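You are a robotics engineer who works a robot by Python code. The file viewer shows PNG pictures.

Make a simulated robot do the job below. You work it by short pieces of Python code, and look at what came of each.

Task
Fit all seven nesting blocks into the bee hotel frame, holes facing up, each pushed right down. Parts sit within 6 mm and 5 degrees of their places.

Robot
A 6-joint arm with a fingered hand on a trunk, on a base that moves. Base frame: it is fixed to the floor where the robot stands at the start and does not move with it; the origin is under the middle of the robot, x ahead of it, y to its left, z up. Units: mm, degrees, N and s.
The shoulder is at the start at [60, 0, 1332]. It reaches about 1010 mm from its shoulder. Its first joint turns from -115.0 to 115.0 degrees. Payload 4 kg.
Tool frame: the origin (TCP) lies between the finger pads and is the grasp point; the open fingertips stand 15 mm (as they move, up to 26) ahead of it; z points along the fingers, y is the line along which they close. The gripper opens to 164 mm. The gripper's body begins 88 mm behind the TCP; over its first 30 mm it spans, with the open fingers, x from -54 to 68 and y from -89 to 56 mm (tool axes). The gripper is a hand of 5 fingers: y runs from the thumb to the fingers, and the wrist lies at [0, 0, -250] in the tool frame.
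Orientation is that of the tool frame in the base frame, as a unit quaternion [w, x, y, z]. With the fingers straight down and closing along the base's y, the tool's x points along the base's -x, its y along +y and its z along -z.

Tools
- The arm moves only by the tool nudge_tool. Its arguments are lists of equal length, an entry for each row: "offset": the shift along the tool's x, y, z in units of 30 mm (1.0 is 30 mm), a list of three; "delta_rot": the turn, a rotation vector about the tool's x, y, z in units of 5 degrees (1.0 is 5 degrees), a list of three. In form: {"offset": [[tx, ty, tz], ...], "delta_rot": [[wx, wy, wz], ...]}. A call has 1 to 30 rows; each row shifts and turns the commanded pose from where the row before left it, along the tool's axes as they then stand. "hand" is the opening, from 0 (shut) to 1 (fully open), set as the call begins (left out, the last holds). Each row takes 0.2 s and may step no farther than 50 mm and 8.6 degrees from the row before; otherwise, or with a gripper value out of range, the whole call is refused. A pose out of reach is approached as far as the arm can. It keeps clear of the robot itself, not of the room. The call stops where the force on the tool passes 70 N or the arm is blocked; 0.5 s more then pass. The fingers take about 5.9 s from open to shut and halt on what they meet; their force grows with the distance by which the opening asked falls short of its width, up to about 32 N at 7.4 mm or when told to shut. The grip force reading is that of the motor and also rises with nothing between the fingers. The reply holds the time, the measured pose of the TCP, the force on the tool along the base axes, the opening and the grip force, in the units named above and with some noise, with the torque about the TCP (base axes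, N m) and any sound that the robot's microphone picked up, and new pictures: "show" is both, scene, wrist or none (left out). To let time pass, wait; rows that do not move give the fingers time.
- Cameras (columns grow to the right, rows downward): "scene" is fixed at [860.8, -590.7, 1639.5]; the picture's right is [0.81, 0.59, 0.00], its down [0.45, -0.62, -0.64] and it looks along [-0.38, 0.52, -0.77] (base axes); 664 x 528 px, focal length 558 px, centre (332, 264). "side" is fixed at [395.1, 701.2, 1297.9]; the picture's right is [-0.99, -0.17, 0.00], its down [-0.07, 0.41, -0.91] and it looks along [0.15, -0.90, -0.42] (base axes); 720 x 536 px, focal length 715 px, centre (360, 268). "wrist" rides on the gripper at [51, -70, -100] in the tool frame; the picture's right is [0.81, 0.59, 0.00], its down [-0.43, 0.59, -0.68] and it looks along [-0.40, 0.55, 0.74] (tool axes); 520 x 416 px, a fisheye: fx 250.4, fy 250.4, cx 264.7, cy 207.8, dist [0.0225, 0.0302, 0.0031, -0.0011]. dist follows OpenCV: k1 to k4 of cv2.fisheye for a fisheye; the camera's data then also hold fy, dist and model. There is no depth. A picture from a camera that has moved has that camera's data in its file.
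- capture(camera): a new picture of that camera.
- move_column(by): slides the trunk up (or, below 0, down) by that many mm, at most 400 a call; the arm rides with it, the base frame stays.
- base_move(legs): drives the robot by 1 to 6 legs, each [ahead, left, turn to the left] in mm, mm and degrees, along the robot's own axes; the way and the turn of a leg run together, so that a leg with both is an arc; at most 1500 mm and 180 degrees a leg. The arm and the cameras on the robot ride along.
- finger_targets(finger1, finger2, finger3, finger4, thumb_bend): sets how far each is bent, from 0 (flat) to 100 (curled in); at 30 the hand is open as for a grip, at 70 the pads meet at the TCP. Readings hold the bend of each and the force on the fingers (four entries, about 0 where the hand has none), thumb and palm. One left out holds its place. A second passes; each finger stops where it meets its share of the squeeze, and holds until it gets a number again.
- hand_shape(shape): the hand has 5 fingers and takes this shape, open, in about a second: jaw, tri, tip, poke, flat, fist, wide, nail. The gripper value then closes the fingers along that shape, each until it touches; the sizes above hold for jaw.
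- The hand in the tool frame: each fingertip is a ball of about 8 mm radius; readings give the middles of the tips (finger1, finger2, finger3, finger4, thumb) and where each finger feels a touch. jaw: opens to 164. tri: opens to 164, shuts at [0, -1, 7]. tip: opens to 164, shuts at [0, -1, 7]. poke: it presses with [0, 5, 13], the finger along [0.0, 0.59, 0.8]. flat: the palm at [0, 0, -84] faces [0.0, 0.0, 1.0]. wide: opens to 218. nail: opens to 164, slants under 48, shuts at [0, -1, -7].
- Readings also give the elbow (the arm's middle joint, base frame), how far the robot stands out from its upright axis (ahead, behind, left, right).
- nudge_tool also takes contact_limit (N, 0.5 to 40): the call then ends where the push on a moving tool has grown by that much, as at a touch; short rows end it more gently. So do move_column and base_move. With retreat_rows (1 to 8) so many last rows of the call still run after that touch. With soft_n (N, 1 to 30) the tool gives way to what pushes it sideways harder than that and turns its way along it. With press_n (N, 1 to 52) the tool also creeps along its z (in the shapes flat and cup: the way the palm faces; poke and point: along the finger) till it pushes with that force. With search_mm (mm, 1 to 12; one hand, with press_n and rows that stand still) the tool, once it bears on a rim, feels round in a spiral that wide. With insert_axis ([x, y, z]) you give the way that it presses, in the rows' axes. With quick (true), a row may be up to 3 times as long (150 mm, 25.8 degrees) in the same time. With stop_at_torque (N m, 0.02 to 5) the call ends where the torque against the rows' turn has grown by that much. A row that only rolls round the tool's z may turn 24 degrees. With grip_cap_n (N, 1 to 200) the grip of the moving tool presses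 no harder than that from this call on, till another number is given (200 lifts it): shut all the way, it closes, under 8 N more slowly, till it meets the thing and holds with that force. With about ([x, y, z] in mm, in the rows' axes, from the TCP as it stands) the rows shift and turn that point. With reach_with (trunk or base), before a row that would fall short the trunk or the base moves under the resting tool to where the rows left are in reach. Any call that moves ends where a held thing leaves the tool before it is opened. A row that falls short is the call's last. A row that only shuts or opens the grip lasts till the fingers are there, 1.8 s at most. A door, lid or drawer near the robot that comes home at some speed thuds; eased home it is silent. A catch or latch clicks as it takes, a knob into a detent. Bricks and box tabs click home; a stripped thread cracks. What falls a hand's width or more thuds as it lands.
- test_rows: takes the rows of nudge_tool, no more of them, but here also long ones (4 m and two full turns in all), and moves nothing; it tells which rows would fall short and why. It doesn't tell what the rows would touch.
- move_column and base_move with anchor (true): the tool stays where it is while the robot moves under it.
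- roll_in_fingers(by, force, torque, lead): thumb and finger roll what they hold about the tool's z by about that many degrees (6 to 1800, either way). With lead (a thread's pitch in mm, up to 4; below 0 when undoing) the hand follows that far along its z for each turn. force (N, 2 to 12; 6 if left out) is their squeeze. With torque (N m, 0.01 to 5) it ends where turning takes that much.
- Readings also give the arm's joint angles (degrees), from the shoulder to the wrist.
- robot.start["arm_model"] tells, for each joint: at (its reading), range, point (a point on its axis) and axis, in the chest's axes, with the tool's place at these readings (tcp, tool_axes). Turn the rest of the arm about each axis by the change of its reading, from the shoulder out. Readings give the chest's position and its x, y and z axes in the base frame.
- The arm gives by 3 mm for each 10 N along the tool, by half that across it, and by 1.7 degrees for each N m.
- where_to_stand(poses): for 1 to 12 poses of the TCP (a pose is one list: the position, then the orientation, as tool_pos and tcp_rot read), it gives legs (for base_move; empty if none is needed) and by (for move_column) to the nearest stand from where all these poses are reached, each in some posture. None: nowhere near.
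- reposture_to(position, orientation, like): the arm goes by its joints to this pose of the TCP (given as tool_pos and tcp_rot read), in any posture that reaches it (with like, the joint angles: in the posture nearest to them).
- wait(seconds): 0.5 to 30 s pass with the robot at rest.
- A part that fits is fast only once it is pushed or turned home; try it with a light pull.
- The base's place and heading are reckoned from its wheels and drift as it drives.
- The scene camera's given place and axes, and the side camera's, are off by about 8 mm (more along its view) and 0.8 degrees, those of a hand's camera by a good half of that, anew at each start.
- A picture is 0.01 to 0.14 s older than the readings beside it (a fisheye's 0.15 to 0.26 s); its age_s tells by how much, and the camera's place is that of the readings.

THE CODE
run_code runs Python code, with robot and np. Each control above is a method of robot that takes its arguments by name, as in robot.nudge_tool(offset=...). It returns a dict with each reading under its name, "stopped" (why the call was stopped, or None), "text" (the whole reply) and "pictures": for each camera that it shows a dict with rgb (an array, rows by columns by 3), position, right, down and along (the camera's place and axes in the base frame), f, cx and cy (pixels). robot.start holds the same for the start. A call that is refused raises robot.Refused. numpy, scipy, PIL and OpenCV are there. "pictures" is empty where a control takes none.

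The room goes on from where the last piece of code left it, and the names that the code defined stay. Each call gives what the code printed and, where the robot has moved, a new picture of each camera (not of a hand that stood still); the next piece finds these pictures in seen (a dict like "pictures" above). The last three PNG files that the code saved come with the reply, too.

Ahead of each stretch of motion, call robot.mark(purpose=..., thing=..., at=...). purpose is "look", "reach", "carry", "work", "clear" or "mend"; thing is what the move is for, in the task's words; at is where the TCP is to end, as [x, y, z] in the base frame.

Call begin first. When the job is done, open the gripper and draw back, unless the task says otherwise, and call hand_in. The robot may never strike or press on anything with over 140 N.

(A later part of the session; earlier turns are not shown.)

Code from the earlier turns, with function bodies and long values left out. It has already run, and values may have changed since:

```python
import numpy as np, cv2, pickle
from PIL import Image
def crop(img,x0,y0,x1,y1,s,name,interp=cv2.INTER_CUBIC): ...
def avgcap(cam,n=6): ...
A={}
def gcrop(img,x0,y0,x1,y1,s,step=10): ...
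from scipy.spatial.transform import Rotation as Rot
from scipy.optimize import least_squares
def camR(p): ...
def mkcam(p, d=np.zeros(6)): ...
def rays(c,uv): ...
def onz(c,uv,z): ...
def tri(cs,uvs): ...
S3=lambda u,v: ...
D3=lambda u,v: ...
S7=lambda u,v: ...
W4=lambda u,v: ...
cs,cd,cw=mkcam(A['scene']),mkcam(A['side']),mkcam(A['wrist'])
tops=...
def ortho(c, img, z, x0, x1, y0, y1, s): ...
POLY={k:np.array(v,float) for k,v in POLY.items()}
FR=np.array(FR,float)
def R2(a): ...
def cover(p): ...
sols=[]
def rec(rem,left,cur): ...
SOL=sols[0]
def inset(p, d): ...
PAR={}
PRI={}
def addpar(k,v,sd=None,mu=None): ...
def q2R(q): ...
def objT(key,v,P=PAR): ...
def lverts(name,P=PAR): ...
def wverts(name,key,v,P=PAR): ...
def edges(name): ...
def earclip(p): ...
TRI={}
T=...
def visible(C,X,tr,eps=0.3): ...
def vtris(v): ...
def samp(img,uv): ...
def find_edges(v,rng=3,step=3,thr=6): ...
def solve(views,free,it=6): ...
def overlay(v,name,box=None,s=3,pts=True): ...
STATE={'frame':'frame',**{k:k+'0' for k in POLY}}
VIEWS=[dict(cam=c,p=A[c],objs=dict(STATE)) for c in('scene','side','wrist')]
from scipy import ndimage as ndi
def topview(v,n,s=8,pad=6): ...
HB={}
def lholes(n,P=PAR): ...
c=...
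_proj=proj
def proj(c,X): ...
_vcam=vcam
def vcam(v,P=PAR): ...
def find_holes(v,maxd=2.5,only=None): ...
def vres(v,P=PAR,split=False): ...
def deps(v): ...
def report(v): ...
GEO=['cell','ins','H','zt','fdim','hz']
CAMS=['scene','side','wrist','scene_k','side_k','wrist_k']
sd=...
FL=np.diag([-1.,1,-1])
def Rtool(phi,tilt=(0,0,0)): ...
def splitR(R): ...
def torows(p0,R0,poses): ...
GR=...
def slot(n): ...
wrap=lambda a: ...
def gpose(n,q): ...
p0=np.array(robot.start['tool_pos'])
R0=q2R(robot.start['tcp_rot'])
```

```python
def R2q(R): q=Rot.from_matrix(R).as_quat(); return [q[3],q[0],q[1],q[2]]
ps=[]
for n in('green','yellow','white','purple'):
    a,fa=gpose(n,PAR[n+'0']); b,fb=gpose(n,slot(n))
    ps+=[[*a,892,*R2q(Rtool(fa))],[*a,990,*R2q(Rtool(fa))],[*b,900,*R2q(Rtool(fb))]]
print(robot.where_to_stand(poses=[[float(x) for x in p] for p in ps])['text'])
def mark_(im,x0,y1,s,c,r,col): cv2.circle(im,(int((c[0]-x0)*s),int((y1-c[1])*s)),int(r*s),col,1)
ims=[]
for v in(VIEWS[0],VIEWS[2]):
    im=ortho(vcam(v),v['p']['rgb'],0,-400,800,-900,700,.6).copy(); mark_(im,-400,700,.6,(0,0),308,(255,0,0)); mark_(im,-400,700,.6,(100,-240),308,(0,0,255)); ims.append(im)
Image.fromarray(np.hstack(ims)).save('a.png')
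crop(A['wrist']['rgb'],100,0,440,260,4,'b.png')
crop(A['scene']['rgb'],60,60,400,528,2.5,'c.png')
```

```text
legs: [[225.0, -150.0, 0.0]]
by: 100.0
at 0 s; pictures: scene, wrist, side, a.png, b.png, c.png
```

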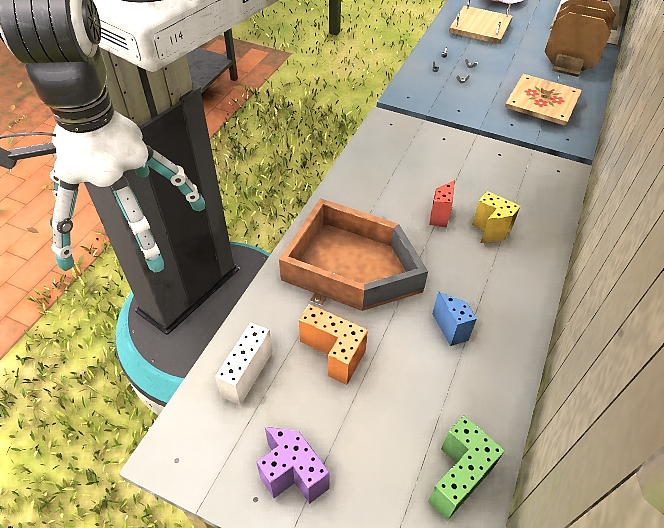

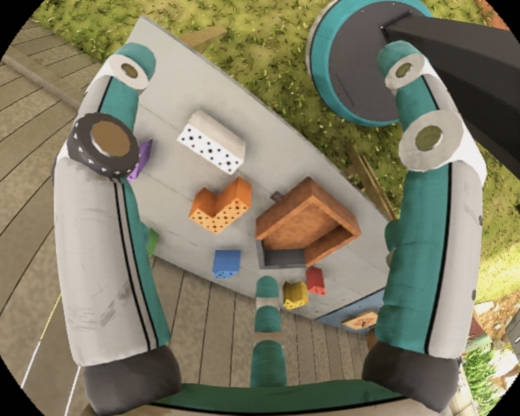

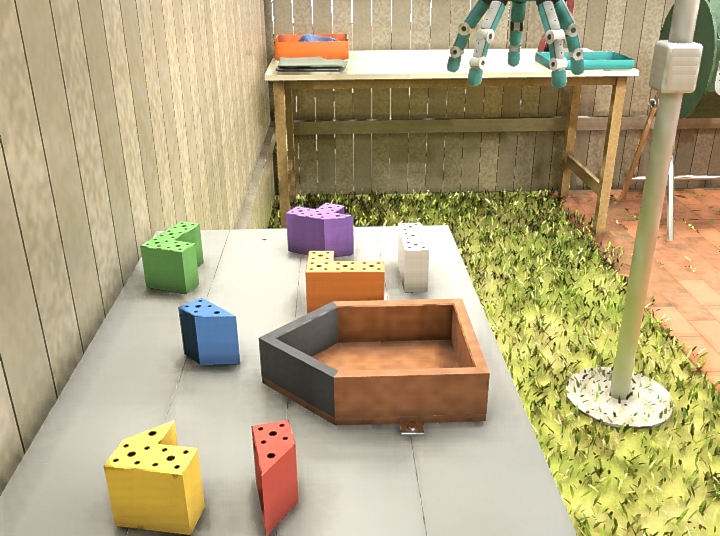

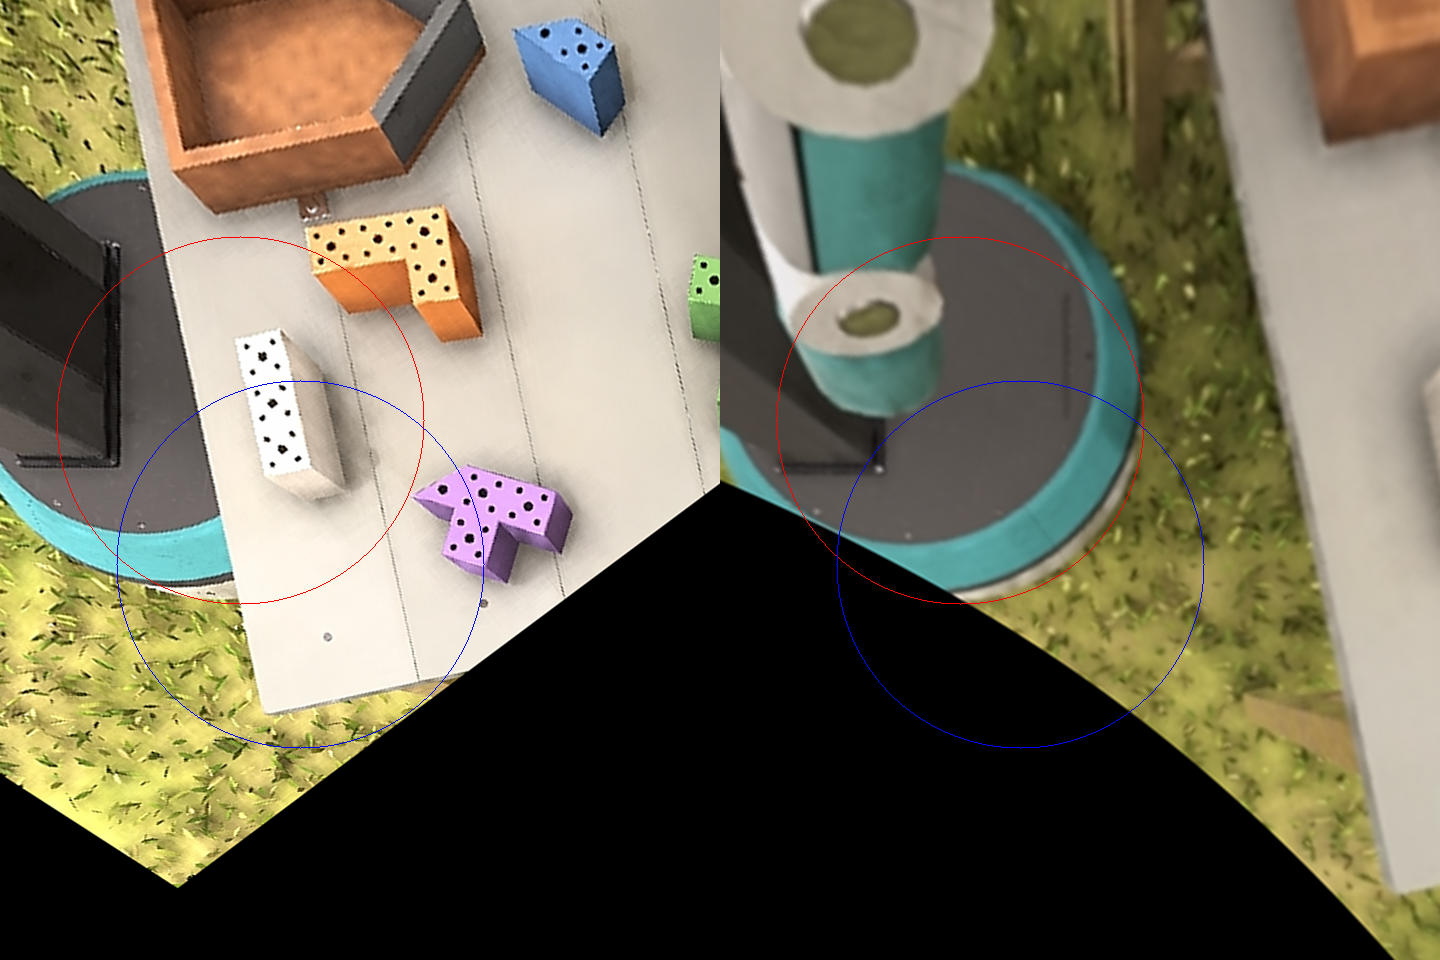

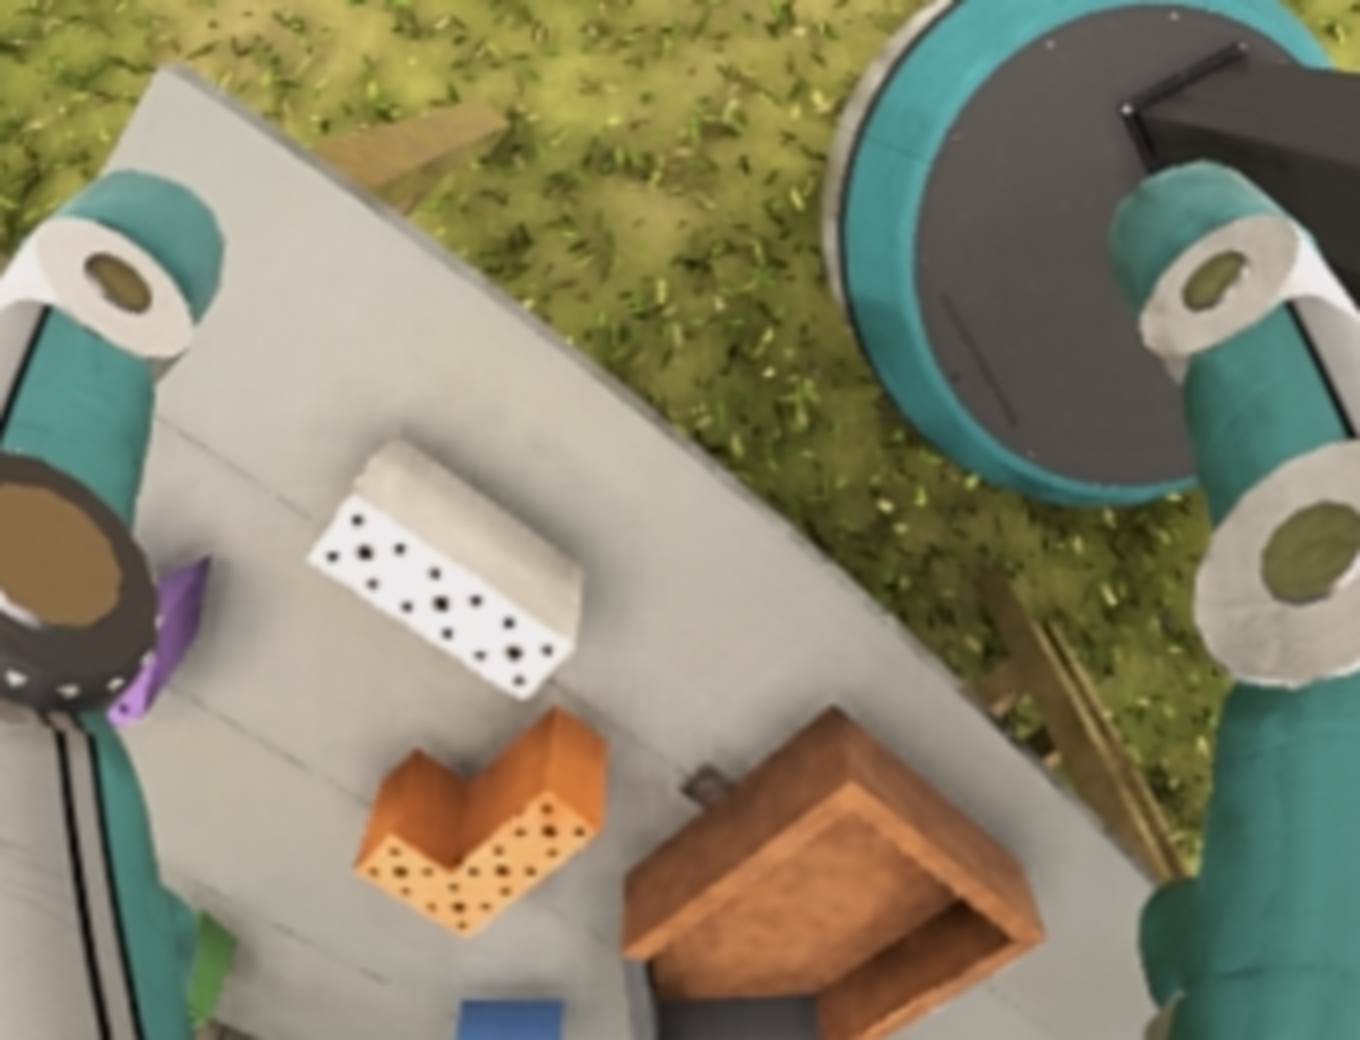

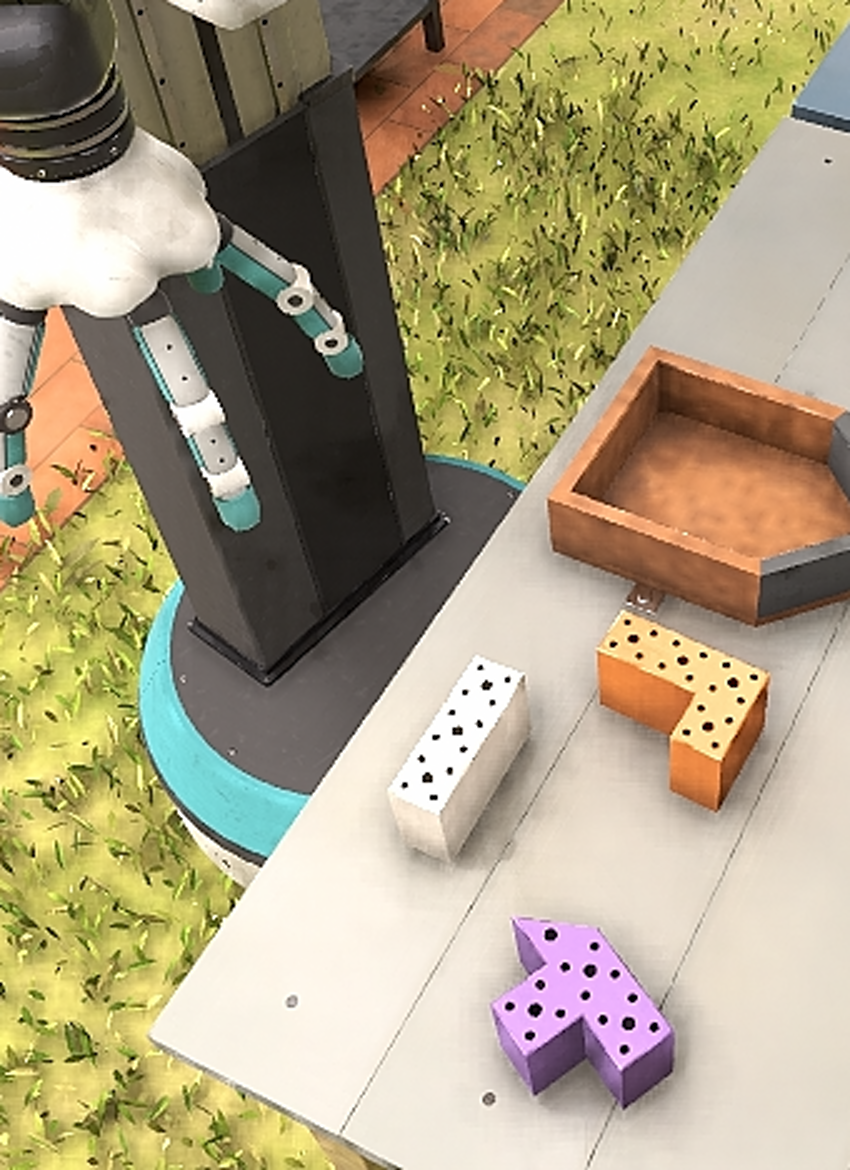

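```python
LAST={}
def keep(r,show=True):
    LAST.clear(); LAST.update(r)
    if show:
        f,tv=splitR(q2R(r['tcp_rot']))
        print('t',r['t'],'stop',r['stopped'],'pos',r['tool_pos'],'phi %.2f'%f,'tilt',tv[:2],'F',r['force'],'M',r['moment'],'w',r['width'],'gf',r['finger_force'],r['finger forces'])
    return r
robot.mark(purpose='reach',thing='orange nesting block',at=[468,-534,1135])
r=keep(robot.base_move(legs=[[110,-200,0]])); print(r['text'])
r=keep(robot.hand_shape(shape='tri')); print(r['text'])
p=robot.capture(camera='wrist')['pictures']['wrist']; print({k:v for k,v in p.items() if k!='rgb'})
```

```text
t 2.1 stop None pos [467.0, -533.1, 1136.1] phi 90.00 tilt [0.11 0.11] F [0.1, -0.4, -0.6] M [0.0, 0.01, 0.01] w 163.9 gf 0.1 [0.0, 0.0, 0.0, 0.0, 0.0, 0.0]
t: 2.1
tool_pos: [467.0, -533.1, 1136.1]
tcp_rot: [-0.001, 0.0, 1.0, 0.001]
force: [0.1, -0.4, -0.6]
moment: [0.0, 0.01, 0.01]
width: 163.9
finger_force: 0.1
shape: jaw
bend: [30.0, 30.0, 30.0, 30.0, 30.0]
finger forces: [0.0, 0.0, 0.0, 0.0, 0.0, 0.0]
fingertips: [[84.9, -28.2, 7.3], [52.9, 73.2, 7.4], [-53.3, 73.6, 6.7], [-85.2, -28.1, 6.8], [0.0, -90.4, 7.2]]
joint angles: [48.3, 17.8, 0.0, 119.2, 0.0, 43.0, -138.2]
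elbow: [264.2, -306.0, 1655.6]
trunk travel left (down, up): [-860.0, 130.0]
robot x, y, heading: [107.2, -196.3, -0.1]
stands out: [456.0, 336.0, 310.0, 435.0]
chest position: [109.5, -199.1, 1331.9]
chest axes: [[1.0, 0.0011, -0.0009], [-0.0011, 1.0, 0.0007], [0.0009, -0.0007, 1.0]]
t 3.0 stop None pos [467.8, -531.6, 1137.0] phi 90.00 tilt [0.   0.11] F [0.4, 0.3, 0.3] M [0.0, -0.01, -0.02] w 163.9 gf 0.0 [0.1, 0.0, 0.0, 0.0, 0.0, 0.0]
t: 3.0
tool_pos: [467.8, -531.6, 1137.0]
tcp_rot: [-0.001, 0.0, 1.0, 0.0]
force: [0.4, 0.3, 0.3]
moment: [0.0, -0.01, -0.02]
width: 163.9
finger_force: 0.0
shape: tri
bend: [8.0, 30.0, 30.0, 8.0, 22.0]
finger forces: [0.1, 0.0, 0.0, 0.0, 0.0, 0.0]
fingertips: [[109.0, -36.5, -7.0], [52.9, 73.2, 7.4], [-53.3, 73.6, 6.7], [-109.2, -36.5, -7.2], [0.0, -90.4, 7.2]]
joint angles: [48.3, 17.7, 0.0, 119.3, 0.0, 43.0, -138.2]
elbow: [264.2, -306.0, 1655.6]
trunk travel left (down, up): [-860.0, 130.0]
robot x, y, heading: [107.2, -196.4, -0.1]
stands out: [481.0, 336.0, 310.0, 434.0]
chest position: [109.3, -198.6, 1331.9]
chest axes: [[1.0, 0.0011, -0.0007], [-0.0011, 1.0, 0.0003], [0.0007, -0.0003, 1.0]]
{'position': array([ 417.3, -602.4, 1237.3]), 'right': array([-0.81,  0.59,  0.  ]), 'down': array([0.43, 0.6 , 0.68]), 'along': array([ 0.4 ,  0.55, -0.74]), 'f': 250.4, 'cx': 264.7, 'cy': 207.8, 'fy': 250.4, 'dist': array([ 0.02,  0.03,  0.  , -0.  ]), 'model': 'fisheye', 'age_s': 0.205}
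at 3 s; pictures: scene, wrist, side
```

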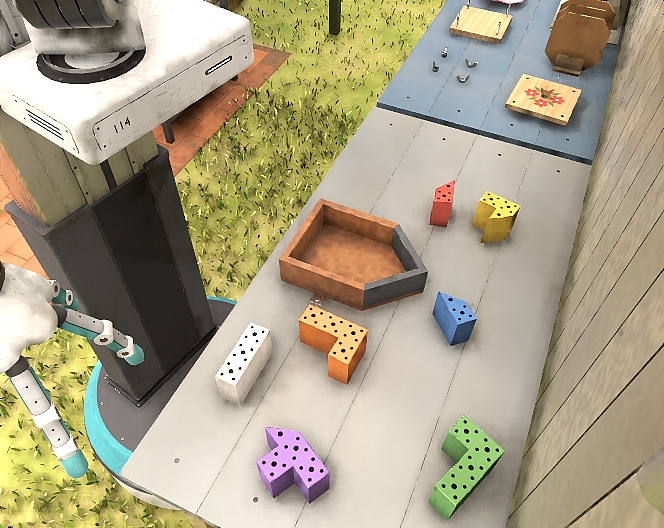

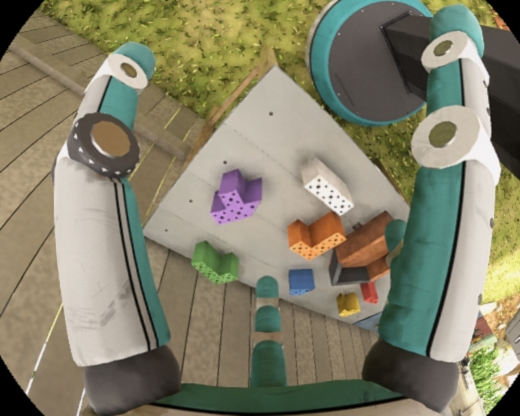

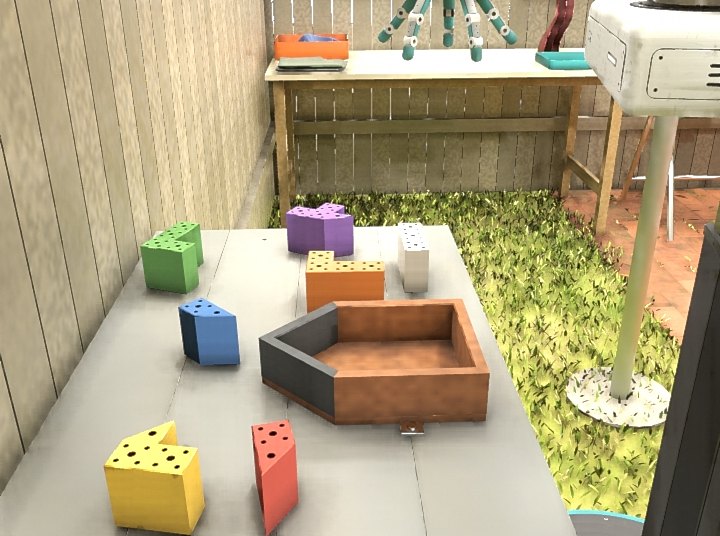

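```python
a=np.radians(-54); rr_=np.array([np.cos(a),np.sin(a),0]); MP=np.array([51.1,-70.35,-100.])
el=np.arctan2(0.6773,0.7358); al=-rr_*np.sin(el)+np.array([0,0,np.cos(el)]); rt=np.array([-np.sin(a),np.cos(a),0]); MR=np.array([rt,np.cross(al,rt),al]).T
def toolfrom(p): R=camR(p)@MR.T; return np.array(p['position'])-R@MP,R
def handmask(v):
    c=vcam(v); h,w=v['p']['rgb'].shape[:2]
    g=np.stack(np.meshgrid(np.arange(0,w,2)+1.,np.arange(0,h,2)+1.),-1); D=rays(c,g.reshape(-1,2)); S=[]
    for tp in np.array(v['tips']):
        u=np.r_[tp[:2]/np.hypot(*tp[:2]),0]; B=u*44+[0,0,-88]; d=tp-B; n=u-d*(u@d)/(d@d); n/=np.linalg.norm(n)
        for s in np.linspace(0,1,16): S.append((B+s*d+n*13*np.sin(np.pi*s**1.2),13.5-4*s**2))
    for z,r in((-125,50),(-170,50),(-220,55),(-280,70)):
        if v['cam']!='wrist': S.append((np.array([0,0,z]),r+8))
    if v['cam']!='wrist': S.append((MP+[5,-7,-10],28))
    m=np.zeros(len(D),bool)
    for X,r in S:
        d=v['R']@X+v['T']-c['pos']; L=np.linalg.norm(d); m|=D@d/L>np.sqrt(max(1-(r/L)**2,0))
    m=cv2.resize(m.reshape(g.shape[:2]).astype(np.uint8),(w,h),interpolation=cv2.INTER_NEAREST)>0
    if v['cam']=='wrist': m[378:]=True
    return m
NV=[0]
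def look(cams=('wrist',),n=4):
    pw,_=avgcap('wrist',n); T,R=toolfrom(pw); NV[0]+=1; k='nz%d'%NV[0]; addpar(k,np.zeros(6),[.3,.3,.3,.06,.06,.06]); out=[]
    for c in cams:
        v=dict(cam=c,p=pw if c=='wrist' else avgcap(c,1)[0],objs=dict(STATE),T=T,R=R,nz=k,tips=LAST['fingertips'],rd=dict(LAST)); v['mask']=handmask(v); VIEWS.append(v); out.append(v)
    return out
def vcam(v,P=PAR):
    c=mkcam(v['p'],P[v['cam']]); c['k']=P[v['cam']+'_k']
    if v['cam']=='wrist' and v.get('nz') in P:
        d=P[v['nz']]; Rn=Rot.from_rotvec(np.radians(d[3:])).as_matrix(); c['R']=Rn@c['R']; c['pos']=Rn@(c['pos']-v['T'])+v['T']+d[:3]
    return c
addpar('nz0',np.zeros(6),[4,4,.4,.06,.06,.3]); VIEWS[2].update(nz='nz0',T=toolfrom(A['wrist'])[0],R=toolfrom(A['wrist'])[1])
def allfree(): return CAMS+GEO+[k for v in VIEWS for k in v['objs'].values()]+[v.get('nz') for v in VIEWS]
def show(sd,keys):
    for k in keys: print(k,PAR[k],'+-',sd[k])
v,=look()
for rng in(4,2):
    find_edges(v,rng); 
    if rng<3: find_holes(v,4)
    sd=solve(VIEWS,allfree())
report(v); show(sd,['wrist','nz0','nz1','frame','orange0','zt','H'])
def here():
    return toolfrom(robot.capture(camera='wrist')['pictures']['wrist'])
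def curve(W,rad):
    W=[np.array(w,float) for w in W]; C=[W[0]]
    for i in range(1,len(W)-1):
        a,b=W[i-1]-W[i],W[i+1]-W[i]; la,lb=np.linalg.norm(a),np.linalg.norm(b); r=rad[i-1] if isinstance(rad,list) else rad
        ra,rb=r if isinstance(r,tuple) else (r,r)
        pa=W[i]+a/la*min(ra,la*(1 if i==1 else .5)); pb=W[i]+b/lb*min(rb,lb*(1 if i==len(W)-2 else .5))
        C+=[(1-s)**2*pa+2*s*(1-s)*W[i]+s*s*pb for s in np.linspace(0,1,20)]
    C=np.array(C+[W[-1]]); L=np.r_[0,np.cumsum(np.linalg.norm(np.diff(C,axis=0),axis=1)+1e-9)]
    return (lambda s:np.array([np.interp(s*L[-1],L,C[:,k]) for k in range(3)])),L[-1]
def plan(p0,R0,W,R1,rad=30,vmax=32,wmax=7.8,skip=0,skipend=0,nmin=2):
    f,L=curve([p0]+list(W),rad); f0,t0=splitR(R0); f1,t1=splitR(R1)
    un=lambda ph,p:(lambda az:az+wrap(ph-az))(np.degrees(np.arctan2(p[1]+199,p[0]-169)))
    f0,f1=un(f0,p0),un(f1,W[-1]); s0=min(skip/L,.9); s1=1-min(skipend/L,.5)
    ss=np.linspace(0,1,400); us=np.clip((ss-s0)/(s1-s0),0,1)
    cost=np.r_[0,np.cumsum(np.maximum(np.diff(ss)*L/vmax,np.diff(us)*np.hypot(f1-f0,np.linalg.norm(t1-t0))/wmax))]
    n=nmin
    while True:
        w=np.minimum(1,np.minimum(np.arange(n)+1,n-np.arange(n))/3.)
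        if w.sum()>=cost[-1]: break
        n+=1
    S=np.interp(np.cumsum(w)/w.sum()*cost[-1],cost,ss); U=np.interp(S,ss,us)
    return [(f(s),Rtool(f0+(f1-f0)*u,t0+(t1-t0)*u)) for s,u in zip(S,U)]
CMD={}
def go(W,R1,hand=None,kw={},test=True,fromcmd=False,**pk):
    p0,R0=(CMD['p'],CMD['R']) if fromcmd else here(); ps=plan(p0,R0,W,R1,**pk); rows=torows(p0,R0,ps)
    if test:
        tx=robot.test_rows(**torows(p0,R0,ps[::-1][::2][::-1] if len(ps)>30 else ps))['text']
        if not tx.startswith('every row'): print('NOT MOVED:',tx); raise RuntimeError(tx)
    n=len(ps); cuts=[0,n] if n<=30 else [0,n-30,n]
    for a,b in zip(cuts[:-1],cuts[1:]):
        k=dict(kw)
        if hand is not None and a==0: k['hand']=hand
        r=keep(robot.nudge_tool(offset=rows['offset'][a:b],delta_rot=rows['delta_rot'][a:b],**k))
        if r['stopped']: break
    CMD.update(p=np.array(W[-1],float),R=R1); T,R=here()
    print(' rows',n,'at',T,'err',T-W[-1],np.degrees(Rot.from_matrix(R@R1.T).as_rotvec())); return r
g,ph=gpose('orange',PAR['orange0']); ztop=PAR['zt'][0]+PAR['H'][0]
robot.mark(purpose='reach',thing='orange nesting block',at=[*map(float,g),float(ztop+3)])
r=go([np.r_[g,ztop+100],np.r_[g,ztop+50]],Rtool(ph),hand=54/164,rad=[(200,50)],vmax=28)
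print(r['fingertips'],r['bend'])
```

```text
wrist {'frame': (56, 0.11), 'white': (57, 0.21), 'orange': (61, 0.24), 'purple': (63, 0.2), 'green': (54, 0.17), 'blue': (19, 0.15), 'red': (9, 0.15), 'yellow': (12, 0.18), 'h_white': (10, 0.06), 'h_orange': (3, 0.11), 'h_purple': (7, 0.03)}
wrist [-1.87 -4.1   1.51 -0.02 -0.18  0.43] +- [2.53 2.5  3.42 0.12 0.15 0.13]
nz0 [ 0.26  1.86 -0.02  0.    0.02 -0.09] +- [0.93 1.21 0.33 0.05 0.05 0.07]
nz1 [-0.   -0.04 -0.02  0.   -0.02 -0.01] +- [0.3  0.3  0.27 0.05 0.05 0.06]
frame [ 419.49 -102.78   12.04] +- [2.52 3.   0.17]
orange0 [ 526.01 -238.      9.31] +- [2.38 2.76 0.18]
zt [823.54] +- [3.27]
H [68.06] +- [0.39]
t 7.7 stop None pos [573.1, -172.3, 940.4] phi 99.18 tilt [-0.12  0.11] F [-0.1, -0.2, -0.7] M [0.0, -0.02, 0.01] w 55.0 gf 0.0 [0.0, 0.1, 0.1, 0.0, 0.0, 0.0]
 rows 18 at [ 572.31 -173.65  940.  ] err [-0.79 -0.59 -1.6 ] [-0.08  0.13 -0.14]
[[109.2, -34.5, -7.1], [20.2, 28.0, 6.2], [-20.0, 28.5, 5.8], [-109.1, -35.4, -7.3], [0.0, -35.2, 6.0]] [8.0, 57.0, 57.0, 8.0, 56.0]
at 8 s; pictures: scene, wrist, side
```

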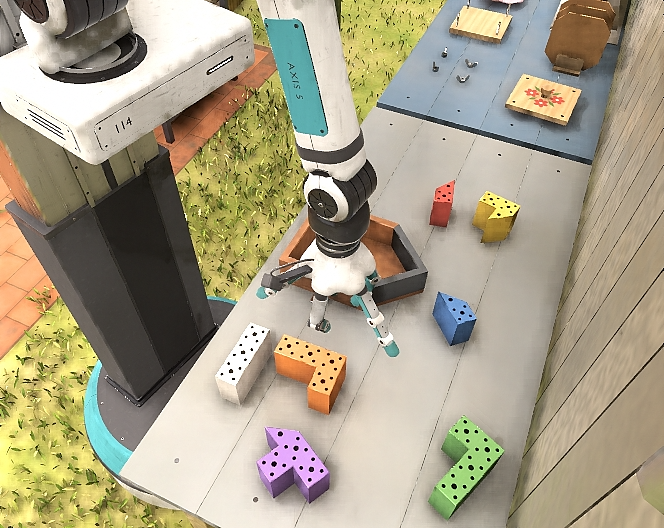

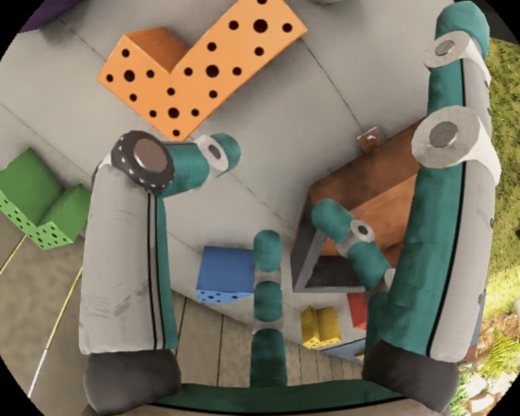

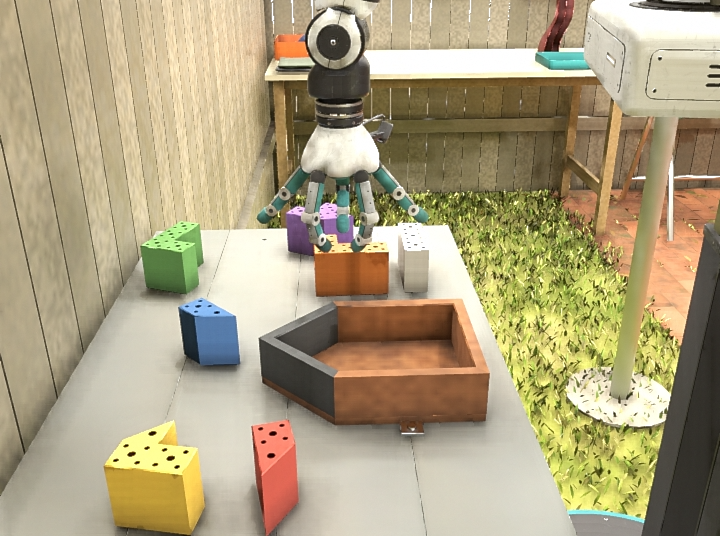

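```python
X=onz(vcam(VIEWS[0]),[(285,334),(347,356.5)],ztop)[:,:2]; a=np.degrees(np.arctan2(*(X[1]-X[0])[::-1]))
addpar('orange1',np.r_[X[0]-R2(a)@[.5,71.5],a],[30,30,10]); STATE['orange']='orange1'; print(PAR['orange1'])
vs=look(('wrist','scene','side'))
for rng in(4,3,2):
    for v in vs[1:]: find_edges(v,rng)
    solve(vs[1:],['orange1'])
for v in vs[1:]: find_holes(v)
for rng in(8,5,3,2):
    find_edges(vs[0],rng)
    if rng<5: find_holes(vs[0])
    sd=solve(VIEWS,allfree())
for v in vs: report(v)
show(sd,CAMS+GEO+['nz0','nz1','nz2','frame','orange0','orange1'])
def ovm(v,name,box=None,s=2.5):
    overlay(v,name,box,s); im=np.array(Image.open(name)); x0,y0,x1,y1=box or (0,0,*v['mask'].shape[::-1])
    m=cv2.resize(v['mask'][y0:y1,x0:x1].astype(np.uint8),im.shape[1::-1],interpolation=cv2.INTER_NEAREST)
    cv2.drawContours(im,cv2.findContours(m,cv2.RETR_LIST,cv2.CHAIN_APPROX_NONE)[0],-1,(255,255,0),1)
    for u in proj(vcam(v),np.array(v['tips'])@v['R'].T+v['T']): cv2.drawMarker(im,tuple(((u-[x0,y0])*s).astype(int)),(255,0,255),cv2.MARKER_CROSS,12,1)
    Image.fromarray(im).save(name)
ovm(vs[0],'a.png');ovm(vs[1],'b.png',(200,160,540,528),3);ovm(vs[2],'c.png',(90,100,510,536),2.5)
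```

```text
[ 537.35 -305.53   14.19]
wrist {'frame': (194, 0.14), 'orange': (174, 0.2), 'purple': (20, 0.41), 'green': (105, 0.24), 'blue': (35, 0.26), 'yellow': (51, 0.23), 'h_orange': (19, 0.04), 'h_green': (4, 0.04), 'h_blue': (2, 0.02)}
scene {'frame': (127, 0.11), 'white': (87, 0.13), 'orange': (93, 0.13), 'purple': (93, 0.13), 'green': (103, 0.13), 'blue': (55, 0.14), 'red': (25, 0.25), 'yellow': (48, 0.25), 'h_white': (13, 0.06), 'h_orange': (20, 0.04), 'h_purple': (16, 0.03), 'h_green': (20, 0.03), 'h_blue': (6, 0.03), 'h_red': (2, 0.05), 'h_yellow': (3, 0.05)}
side {'frame': (445, 0.22), 'white': (56, 0.24), 'orange': (63, 0.35), 'purple': (39, 0.35), 'green': (104, 0.24), 'blue': (87, 0.14), 'red': (93, 0.24), 'yellow': (143, 0.25), 'h_orange': (1, 0.06), 'h_blue': (2, 0.04), 'h_red': (6, 0.04), 'h_yellow': (11, 0.03)}
scene [  4.68 -10.6    5.57  -0.32  -0.09  -0.99] +- [2.85 2.39 3.4  0.03 0.07 0.07]
side [ 3.91 -5.09  9.03 -0.15 -0.45  0.13] +- [2.31 2.96 2.92 0.02 0.08 0.04]
wrist [-3.51 -4.23  1.92 -0.05 -0.01  0.24] +- [2.19 2.34 2.98 0.09 0.1  0.08]
scene_k [ 0. -0.] +- [0. 0.]
side_k [-0.   -0.01] +- [0. 0.]
wrist_k [-0.   -0.    0.36 -0.01] +- [0.   0.   0.39 0.33]
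cell [35.88] +- [0.06]
ins [0.52] +- [0.02]
H [67.9] +- [0.12]
zt [824.71] +- [2.84]
fdim [ 0.77 13.13 60.63  8.5 ] +- [0.08 0.07 0.11 0.17]
hz [0.85 9.77 6.01] +- [0.04 0.02 0.05]
nz0 [-0.43  0.76  0.01  0.01  0.03 -0.07] +- [0.47 0.43 0.31 0.04 0.05 0.05]
nz1 [-0.11 -0.02 -0.02  0.    0.01  0.01] +- [0.29 0.29 0.25 0.04 0.05 0.04]
nz2 [ 0.13 -0.01 -0.02  0.   -0.04 -0.01] +- [0.29 0.29 0.25 0.04 0.04 0.04]
frame [ 418.75 -105.45   12.29] +- [2.08 2.43 0.09]
orange0 [ 525.52 -239.81    9.55] +- [2.17 2.53 0.12]
orange1 [ 535.54 -307.97   14.7 ] +- [2.2  2.55 0.1 ]
at 8 s; pictures: a.png, b.png, c.png
```

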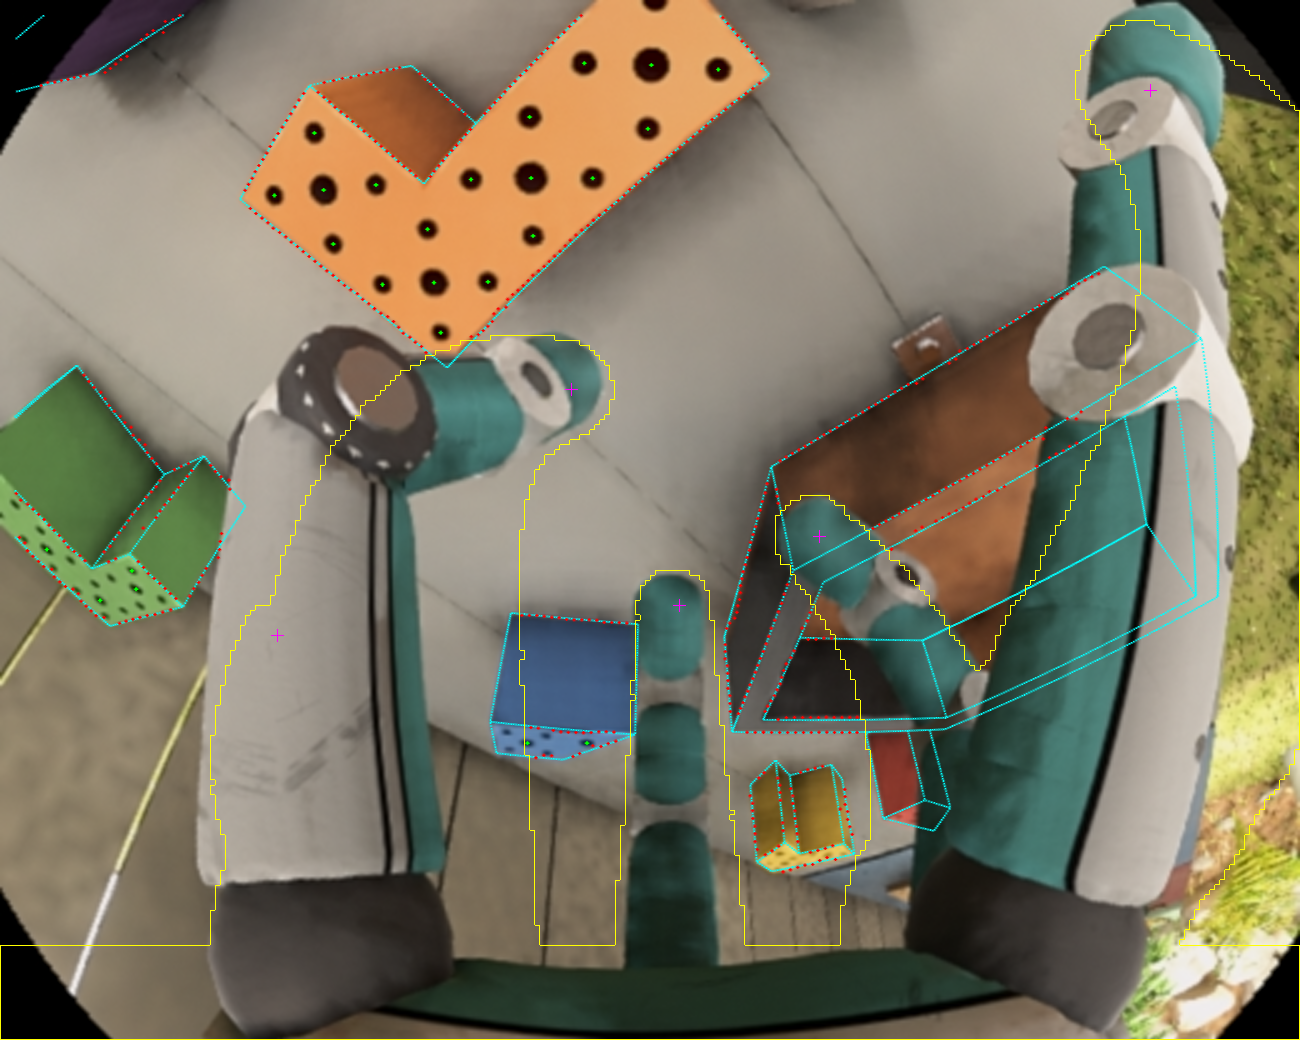

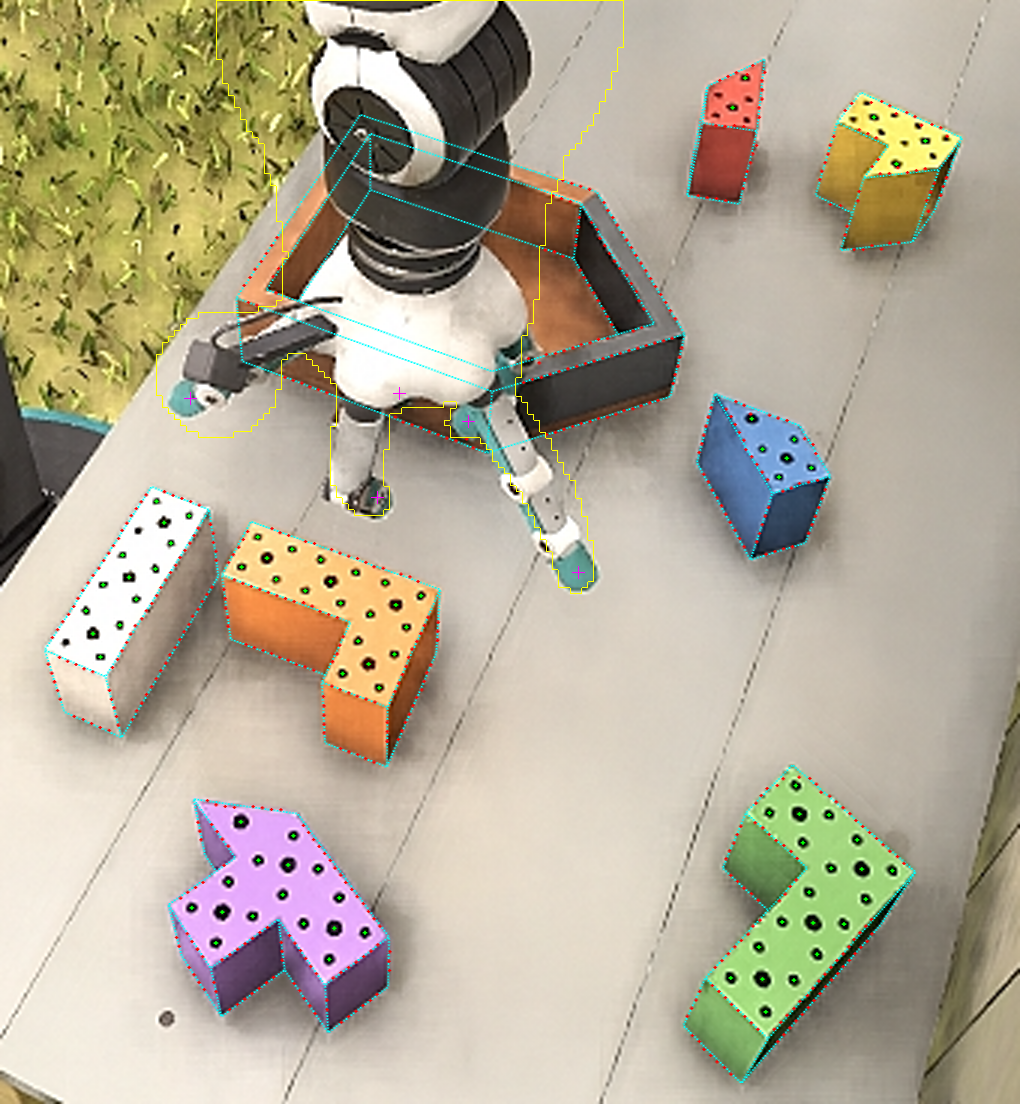

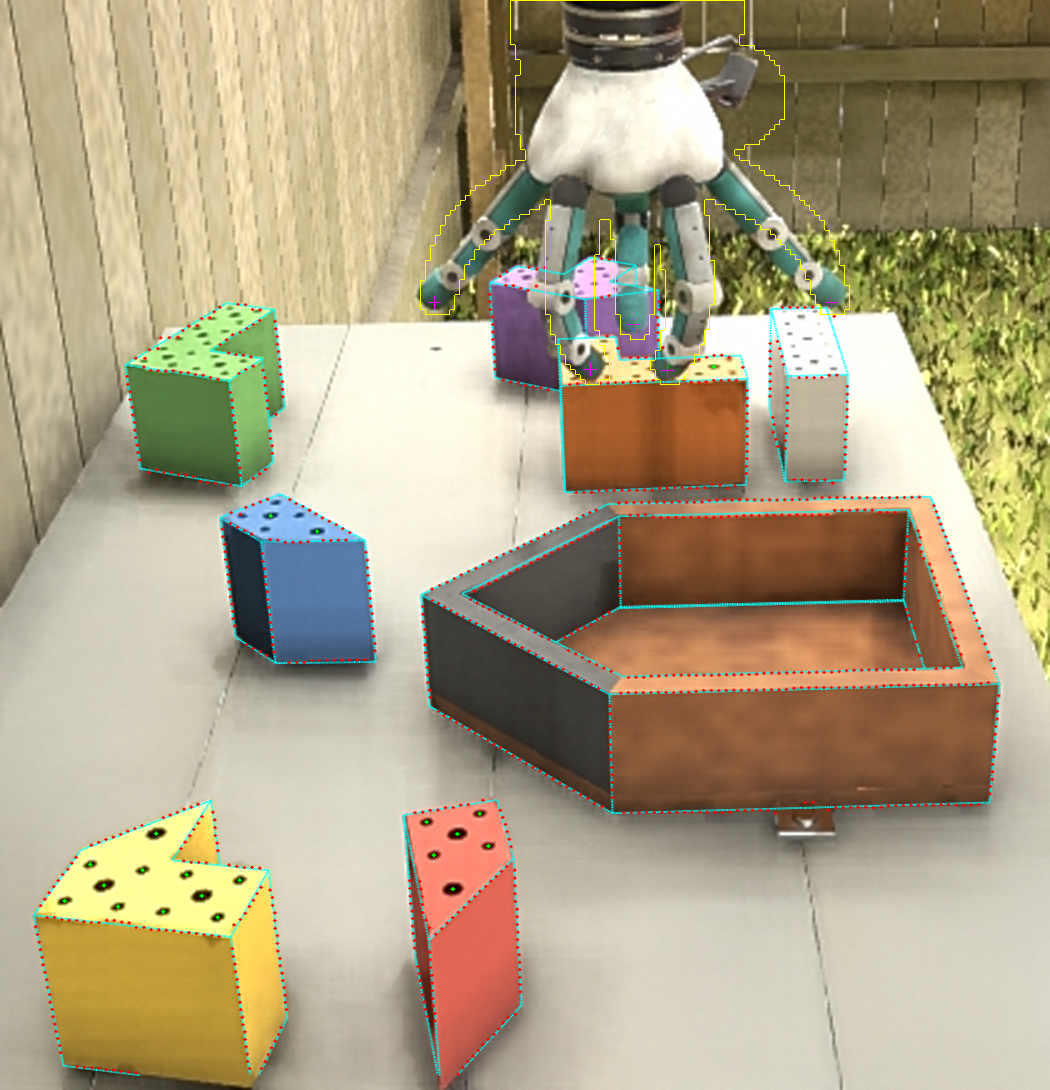

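```python
from scipy.optimize import brentq
def finger(tp):
    tp=np.array(tp,float); r=np.hypot(*tp[:2]); u=np.r_[tp[:2]/r,0]; Ls=np.array([54,36,19.]); b=np.array([43,-88.]); d=np.array([r,tp[2]])-b
    ch=lambda q,a0=0:np.cumsum(Ls[:,None]*np.c_[np.sin(a0-np.array([0,q,1.6*q])),np.cos(a0-np.array([0,q,1.6*q]))],0)
    D=min(np.linalg.norm(d),108.9); q=brentq(lambda q:np.linalg.norm(ch(q)[-1])-D,0,2); e=ch(q)[-1]
    J=np.vstack([[0,0],ch(q,np.arctan2(*d)-np.arctan2(*e))])+b
    return J[:,:1]*u+J[:,1:]*np.array([0,0,1.])
def handmask(v):
    c=vcam(v); h,w=v['p']['rgb'].shape[:2]
    g=np.stack(np.meshgrid(np.arange(0,w,2)+1.,np.arange(0,h,2)+1.),-1); D=rays(c,g.reshape(-1,2)); S=[]
    for tp in v['tips']:
        J=finger(tp)
        for i,r in enumerate((12,11.5,10.5)): S+=[(J[i]+s*(J[i+1]-J[i]),r) for s in np.linspace(0,1,(12,7,4)[i])]
        S+=[(J[1],14.5),(J[2],12.5),(J[0],13)]
    if v['cam']!='wrist': S+=[(np.array([0,0,z]),r) for z,r in((-110,58),(-170,48),(-220,55),(-280,70))]+[(MP+[5,-7,-10],24),(MP*[.7,.7,1.3],22)]
    m=np.zeros(len(D),bool)
    for X,r in S:
        d=v['R']@X+v['T']-c['pos']; L=np.linalg.norm(d); m|=D@d/L>np.sqrt(max(1-(r/L)**2,0))
    m=cv2.resize(m.reshape(g.shape[:2]).astype(np.uint8),(w,h),interpolation=cv2.INTER_NEAREST)>0
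    if v['cam']=='wrist':
        m[378:]=True; yy,xx=np.mgrid[:h,:w]; m|=np.hypot(xx-264.7,yy-207.8)>285
    return m
addpar('tipr',[8.5,0],[1,1.5])
def toolP(v,P=PAR):
    d=P[v['nz']]; return v['T']+d[:3],Rot.from_rotvec(np.radians(d[3:])).as_matrix()@v['R']
def tippts(v,E,P=PAR):
    c=vcam(v,P); T,R=toolP(v,P); X=(E[:,:3]+P['tipr'][1]*E[:,3:6])@R.T+T
    return proj(c,X+P['tipr'][0]*E[:,6:9])
def find_tips(v,which,rng=3):
    c=vcam(v); T,R=toolP(v); img=v['p']['rgb'].astype(np.float32); out=[]
    for i in which:
        J=finger(v['tips'][i]); dd=(J[3]-J[2])/19; X=R@np.array(v['tips'][i])+T; w=X-c['pos']; w/=np.linalg.norm(w)
        e1=R@dd-w*(R@dd@w); e1/=np.linalg.norm(e1); e2=np.cross(w,e1)
        for a in np.radians(np.linspace(-85,85,19 if v['cam']=='wrist' else 9)):
            E=np.r_[v['tips'][i],dd,np.cos(a)*e1+np.sin(a)*e2]; uv=tippts(v,E[None])[0]; n=uv-proj(c,X)[0]; n/=np.linalg.norm(n)
            if uv[1]<4: continue
            o=np.arange(-rng-1,rng+1.01,.125); pr=samp(img,(uv+o[:,None]*n)[None])[0]; tl=(pr[:,1]+pr[:,2])/2-pr[:,0]
            g=tl[:-12]-tl[12:]; g2=np.linalg.norm(pr[12:]-pr[:-12],axis=1); j=(np.maximum(g,0)*g2).argmax()
            if g[j]>6 and tl[j]>5 and 0<j<len(g)-1: out.append(np.r_[E,uv+o[6:-6][j]*n,n])
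    v['Tp']=np.array(out)
_vres=vres
def vres(v,P=PAR,split=False):
    r=_vres(v,P,True)
    if len(v.get('Tp',())): E=v['Tp']; r['tips']=((tippts(v,E,P)-E[:,9:11])*E[:,11:13]).sum(1)/(1.5 if v['cam']=='wrist' else .7)
    if split: return r
    return np.concatenate(list(r.values())) if r else np.zeros(0)
_deps=deps
def deps(v): return _deps(v)|{'tipr'}
GEO=GEO+['tipr']
v0=VIEWS[2]; v0['tips']=robot.start['fingertips']
for v in VIEWS[:2]: v.update(tips=v0['tips'],T=v0['T'],R=v0['R'],nz='nz0')
for it,rng in enumerate((8,5,4)):
    for v in VIEWS[2:]: v['mask']=handmask(v); find_edges(v,2)
    find_tips(VIEWS[0],[4,3,2]);find_tips(VIEWS[1],range(5));find_tips(v0,[4,0,2],rng);find_tips(vs[0],[4,1,2,0],rng);find_tips(vs[1],[0,3,4]);find_tips(vs[2],range(5))
    sd=solve(VIEWS,allfree())
show(sd,CAMS+GEO+['nz0','nz1','nz2','frame','orange1'])
for v in VIEWS:
    if 'Tp' in v: r=vres(v,split=True)['tips']; print(v['cam'],len(r),np.median(abs(r)))
for v,nm,box,s in((vs[0],'a.png',(150,110,400,290),5),(vs[2],'b.png',(245,170,440,265),7)):
    im=gcrop(v['p']['rgb'],*box,s)
    for u,w in zip(tippts(v,v['Tp']),v['Tp'][:,9:11]):
        cv2.circle(im,tuple(((u-box[:2])*s).astype(int)),2,(255,255,0),-1); cv2.circle(im,tuple(((w-box[:2])*s).astype(int)),1,(255,0,0),-1)
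    Image.fromarray(im).save(nm)
```

```text
scene [  5.13 -11.1    9.49  -0.33  -0.03  -0.94] +- [0.7  0.52 1.5  0.03 0.05 0.05]
side [ 3.   -1.66  8.87 -0.15 -0.4   0.17] +- [1.06 0.47 1.81 0.02 0.05 0.03]
wrist [-1.12 -4.24  6.   -0.06 -0.12  0.35] +- [0.15 0.19 0.24 0.08 0.09 0.05]
scene_k [ 0. -0.] +- [0. 0.]
side_k [-0. -0.] +- [0. 0.]
wrist_k [-0.    0.    0.15 -0.04] +- [0.   0.   0.39 0.33]
cell [35.81] +- [0.04]
ins [0.52] +- [0.02]
H [67.78] +- [0.1]
zt [822.43] +- [0.41]
fdim [ 0.76 13.11 60.5   8.49] +- [0.07 0.06 0.09 0.16]
hz [0.83 9.75 6.  ] +- [0.04 0.01 0.05]
tipr [ 8.91 -0.77] +- [0.11 0.29]
nz0 [-0.14  0.94 -0.25 -0.    0.06 -0.01] +- [0.34 0.33 0.27 0.04 0.04 0.05]
nz1 [-0.37  0.23 -0.12 -0.    0.04  0.06] +- [0.27 0.27 0.25 0.04 0.04 0.04]
nz2 [ 0.39 -0.27  0.24 -0.03 -0.06  0.02] +- [0.27 0.27 0.23 0.04 0.04 0.04]
frame [ 418.53 -102.32   12.21] +- [0.36 0.4  0.06]
orange1 [ 534.82 -304.56   14.61] +- [0.27 0.27 0.06]
scene 23 0.6966309960538009
side 41 0.6982635541827118
wrist 55 0.3858659364308928
wrist 60 0.21674651487542845
scene 23 0.3505982691966937
side 20 0.5242520627407776
at 8 s; pictures: a.png, b.png
```

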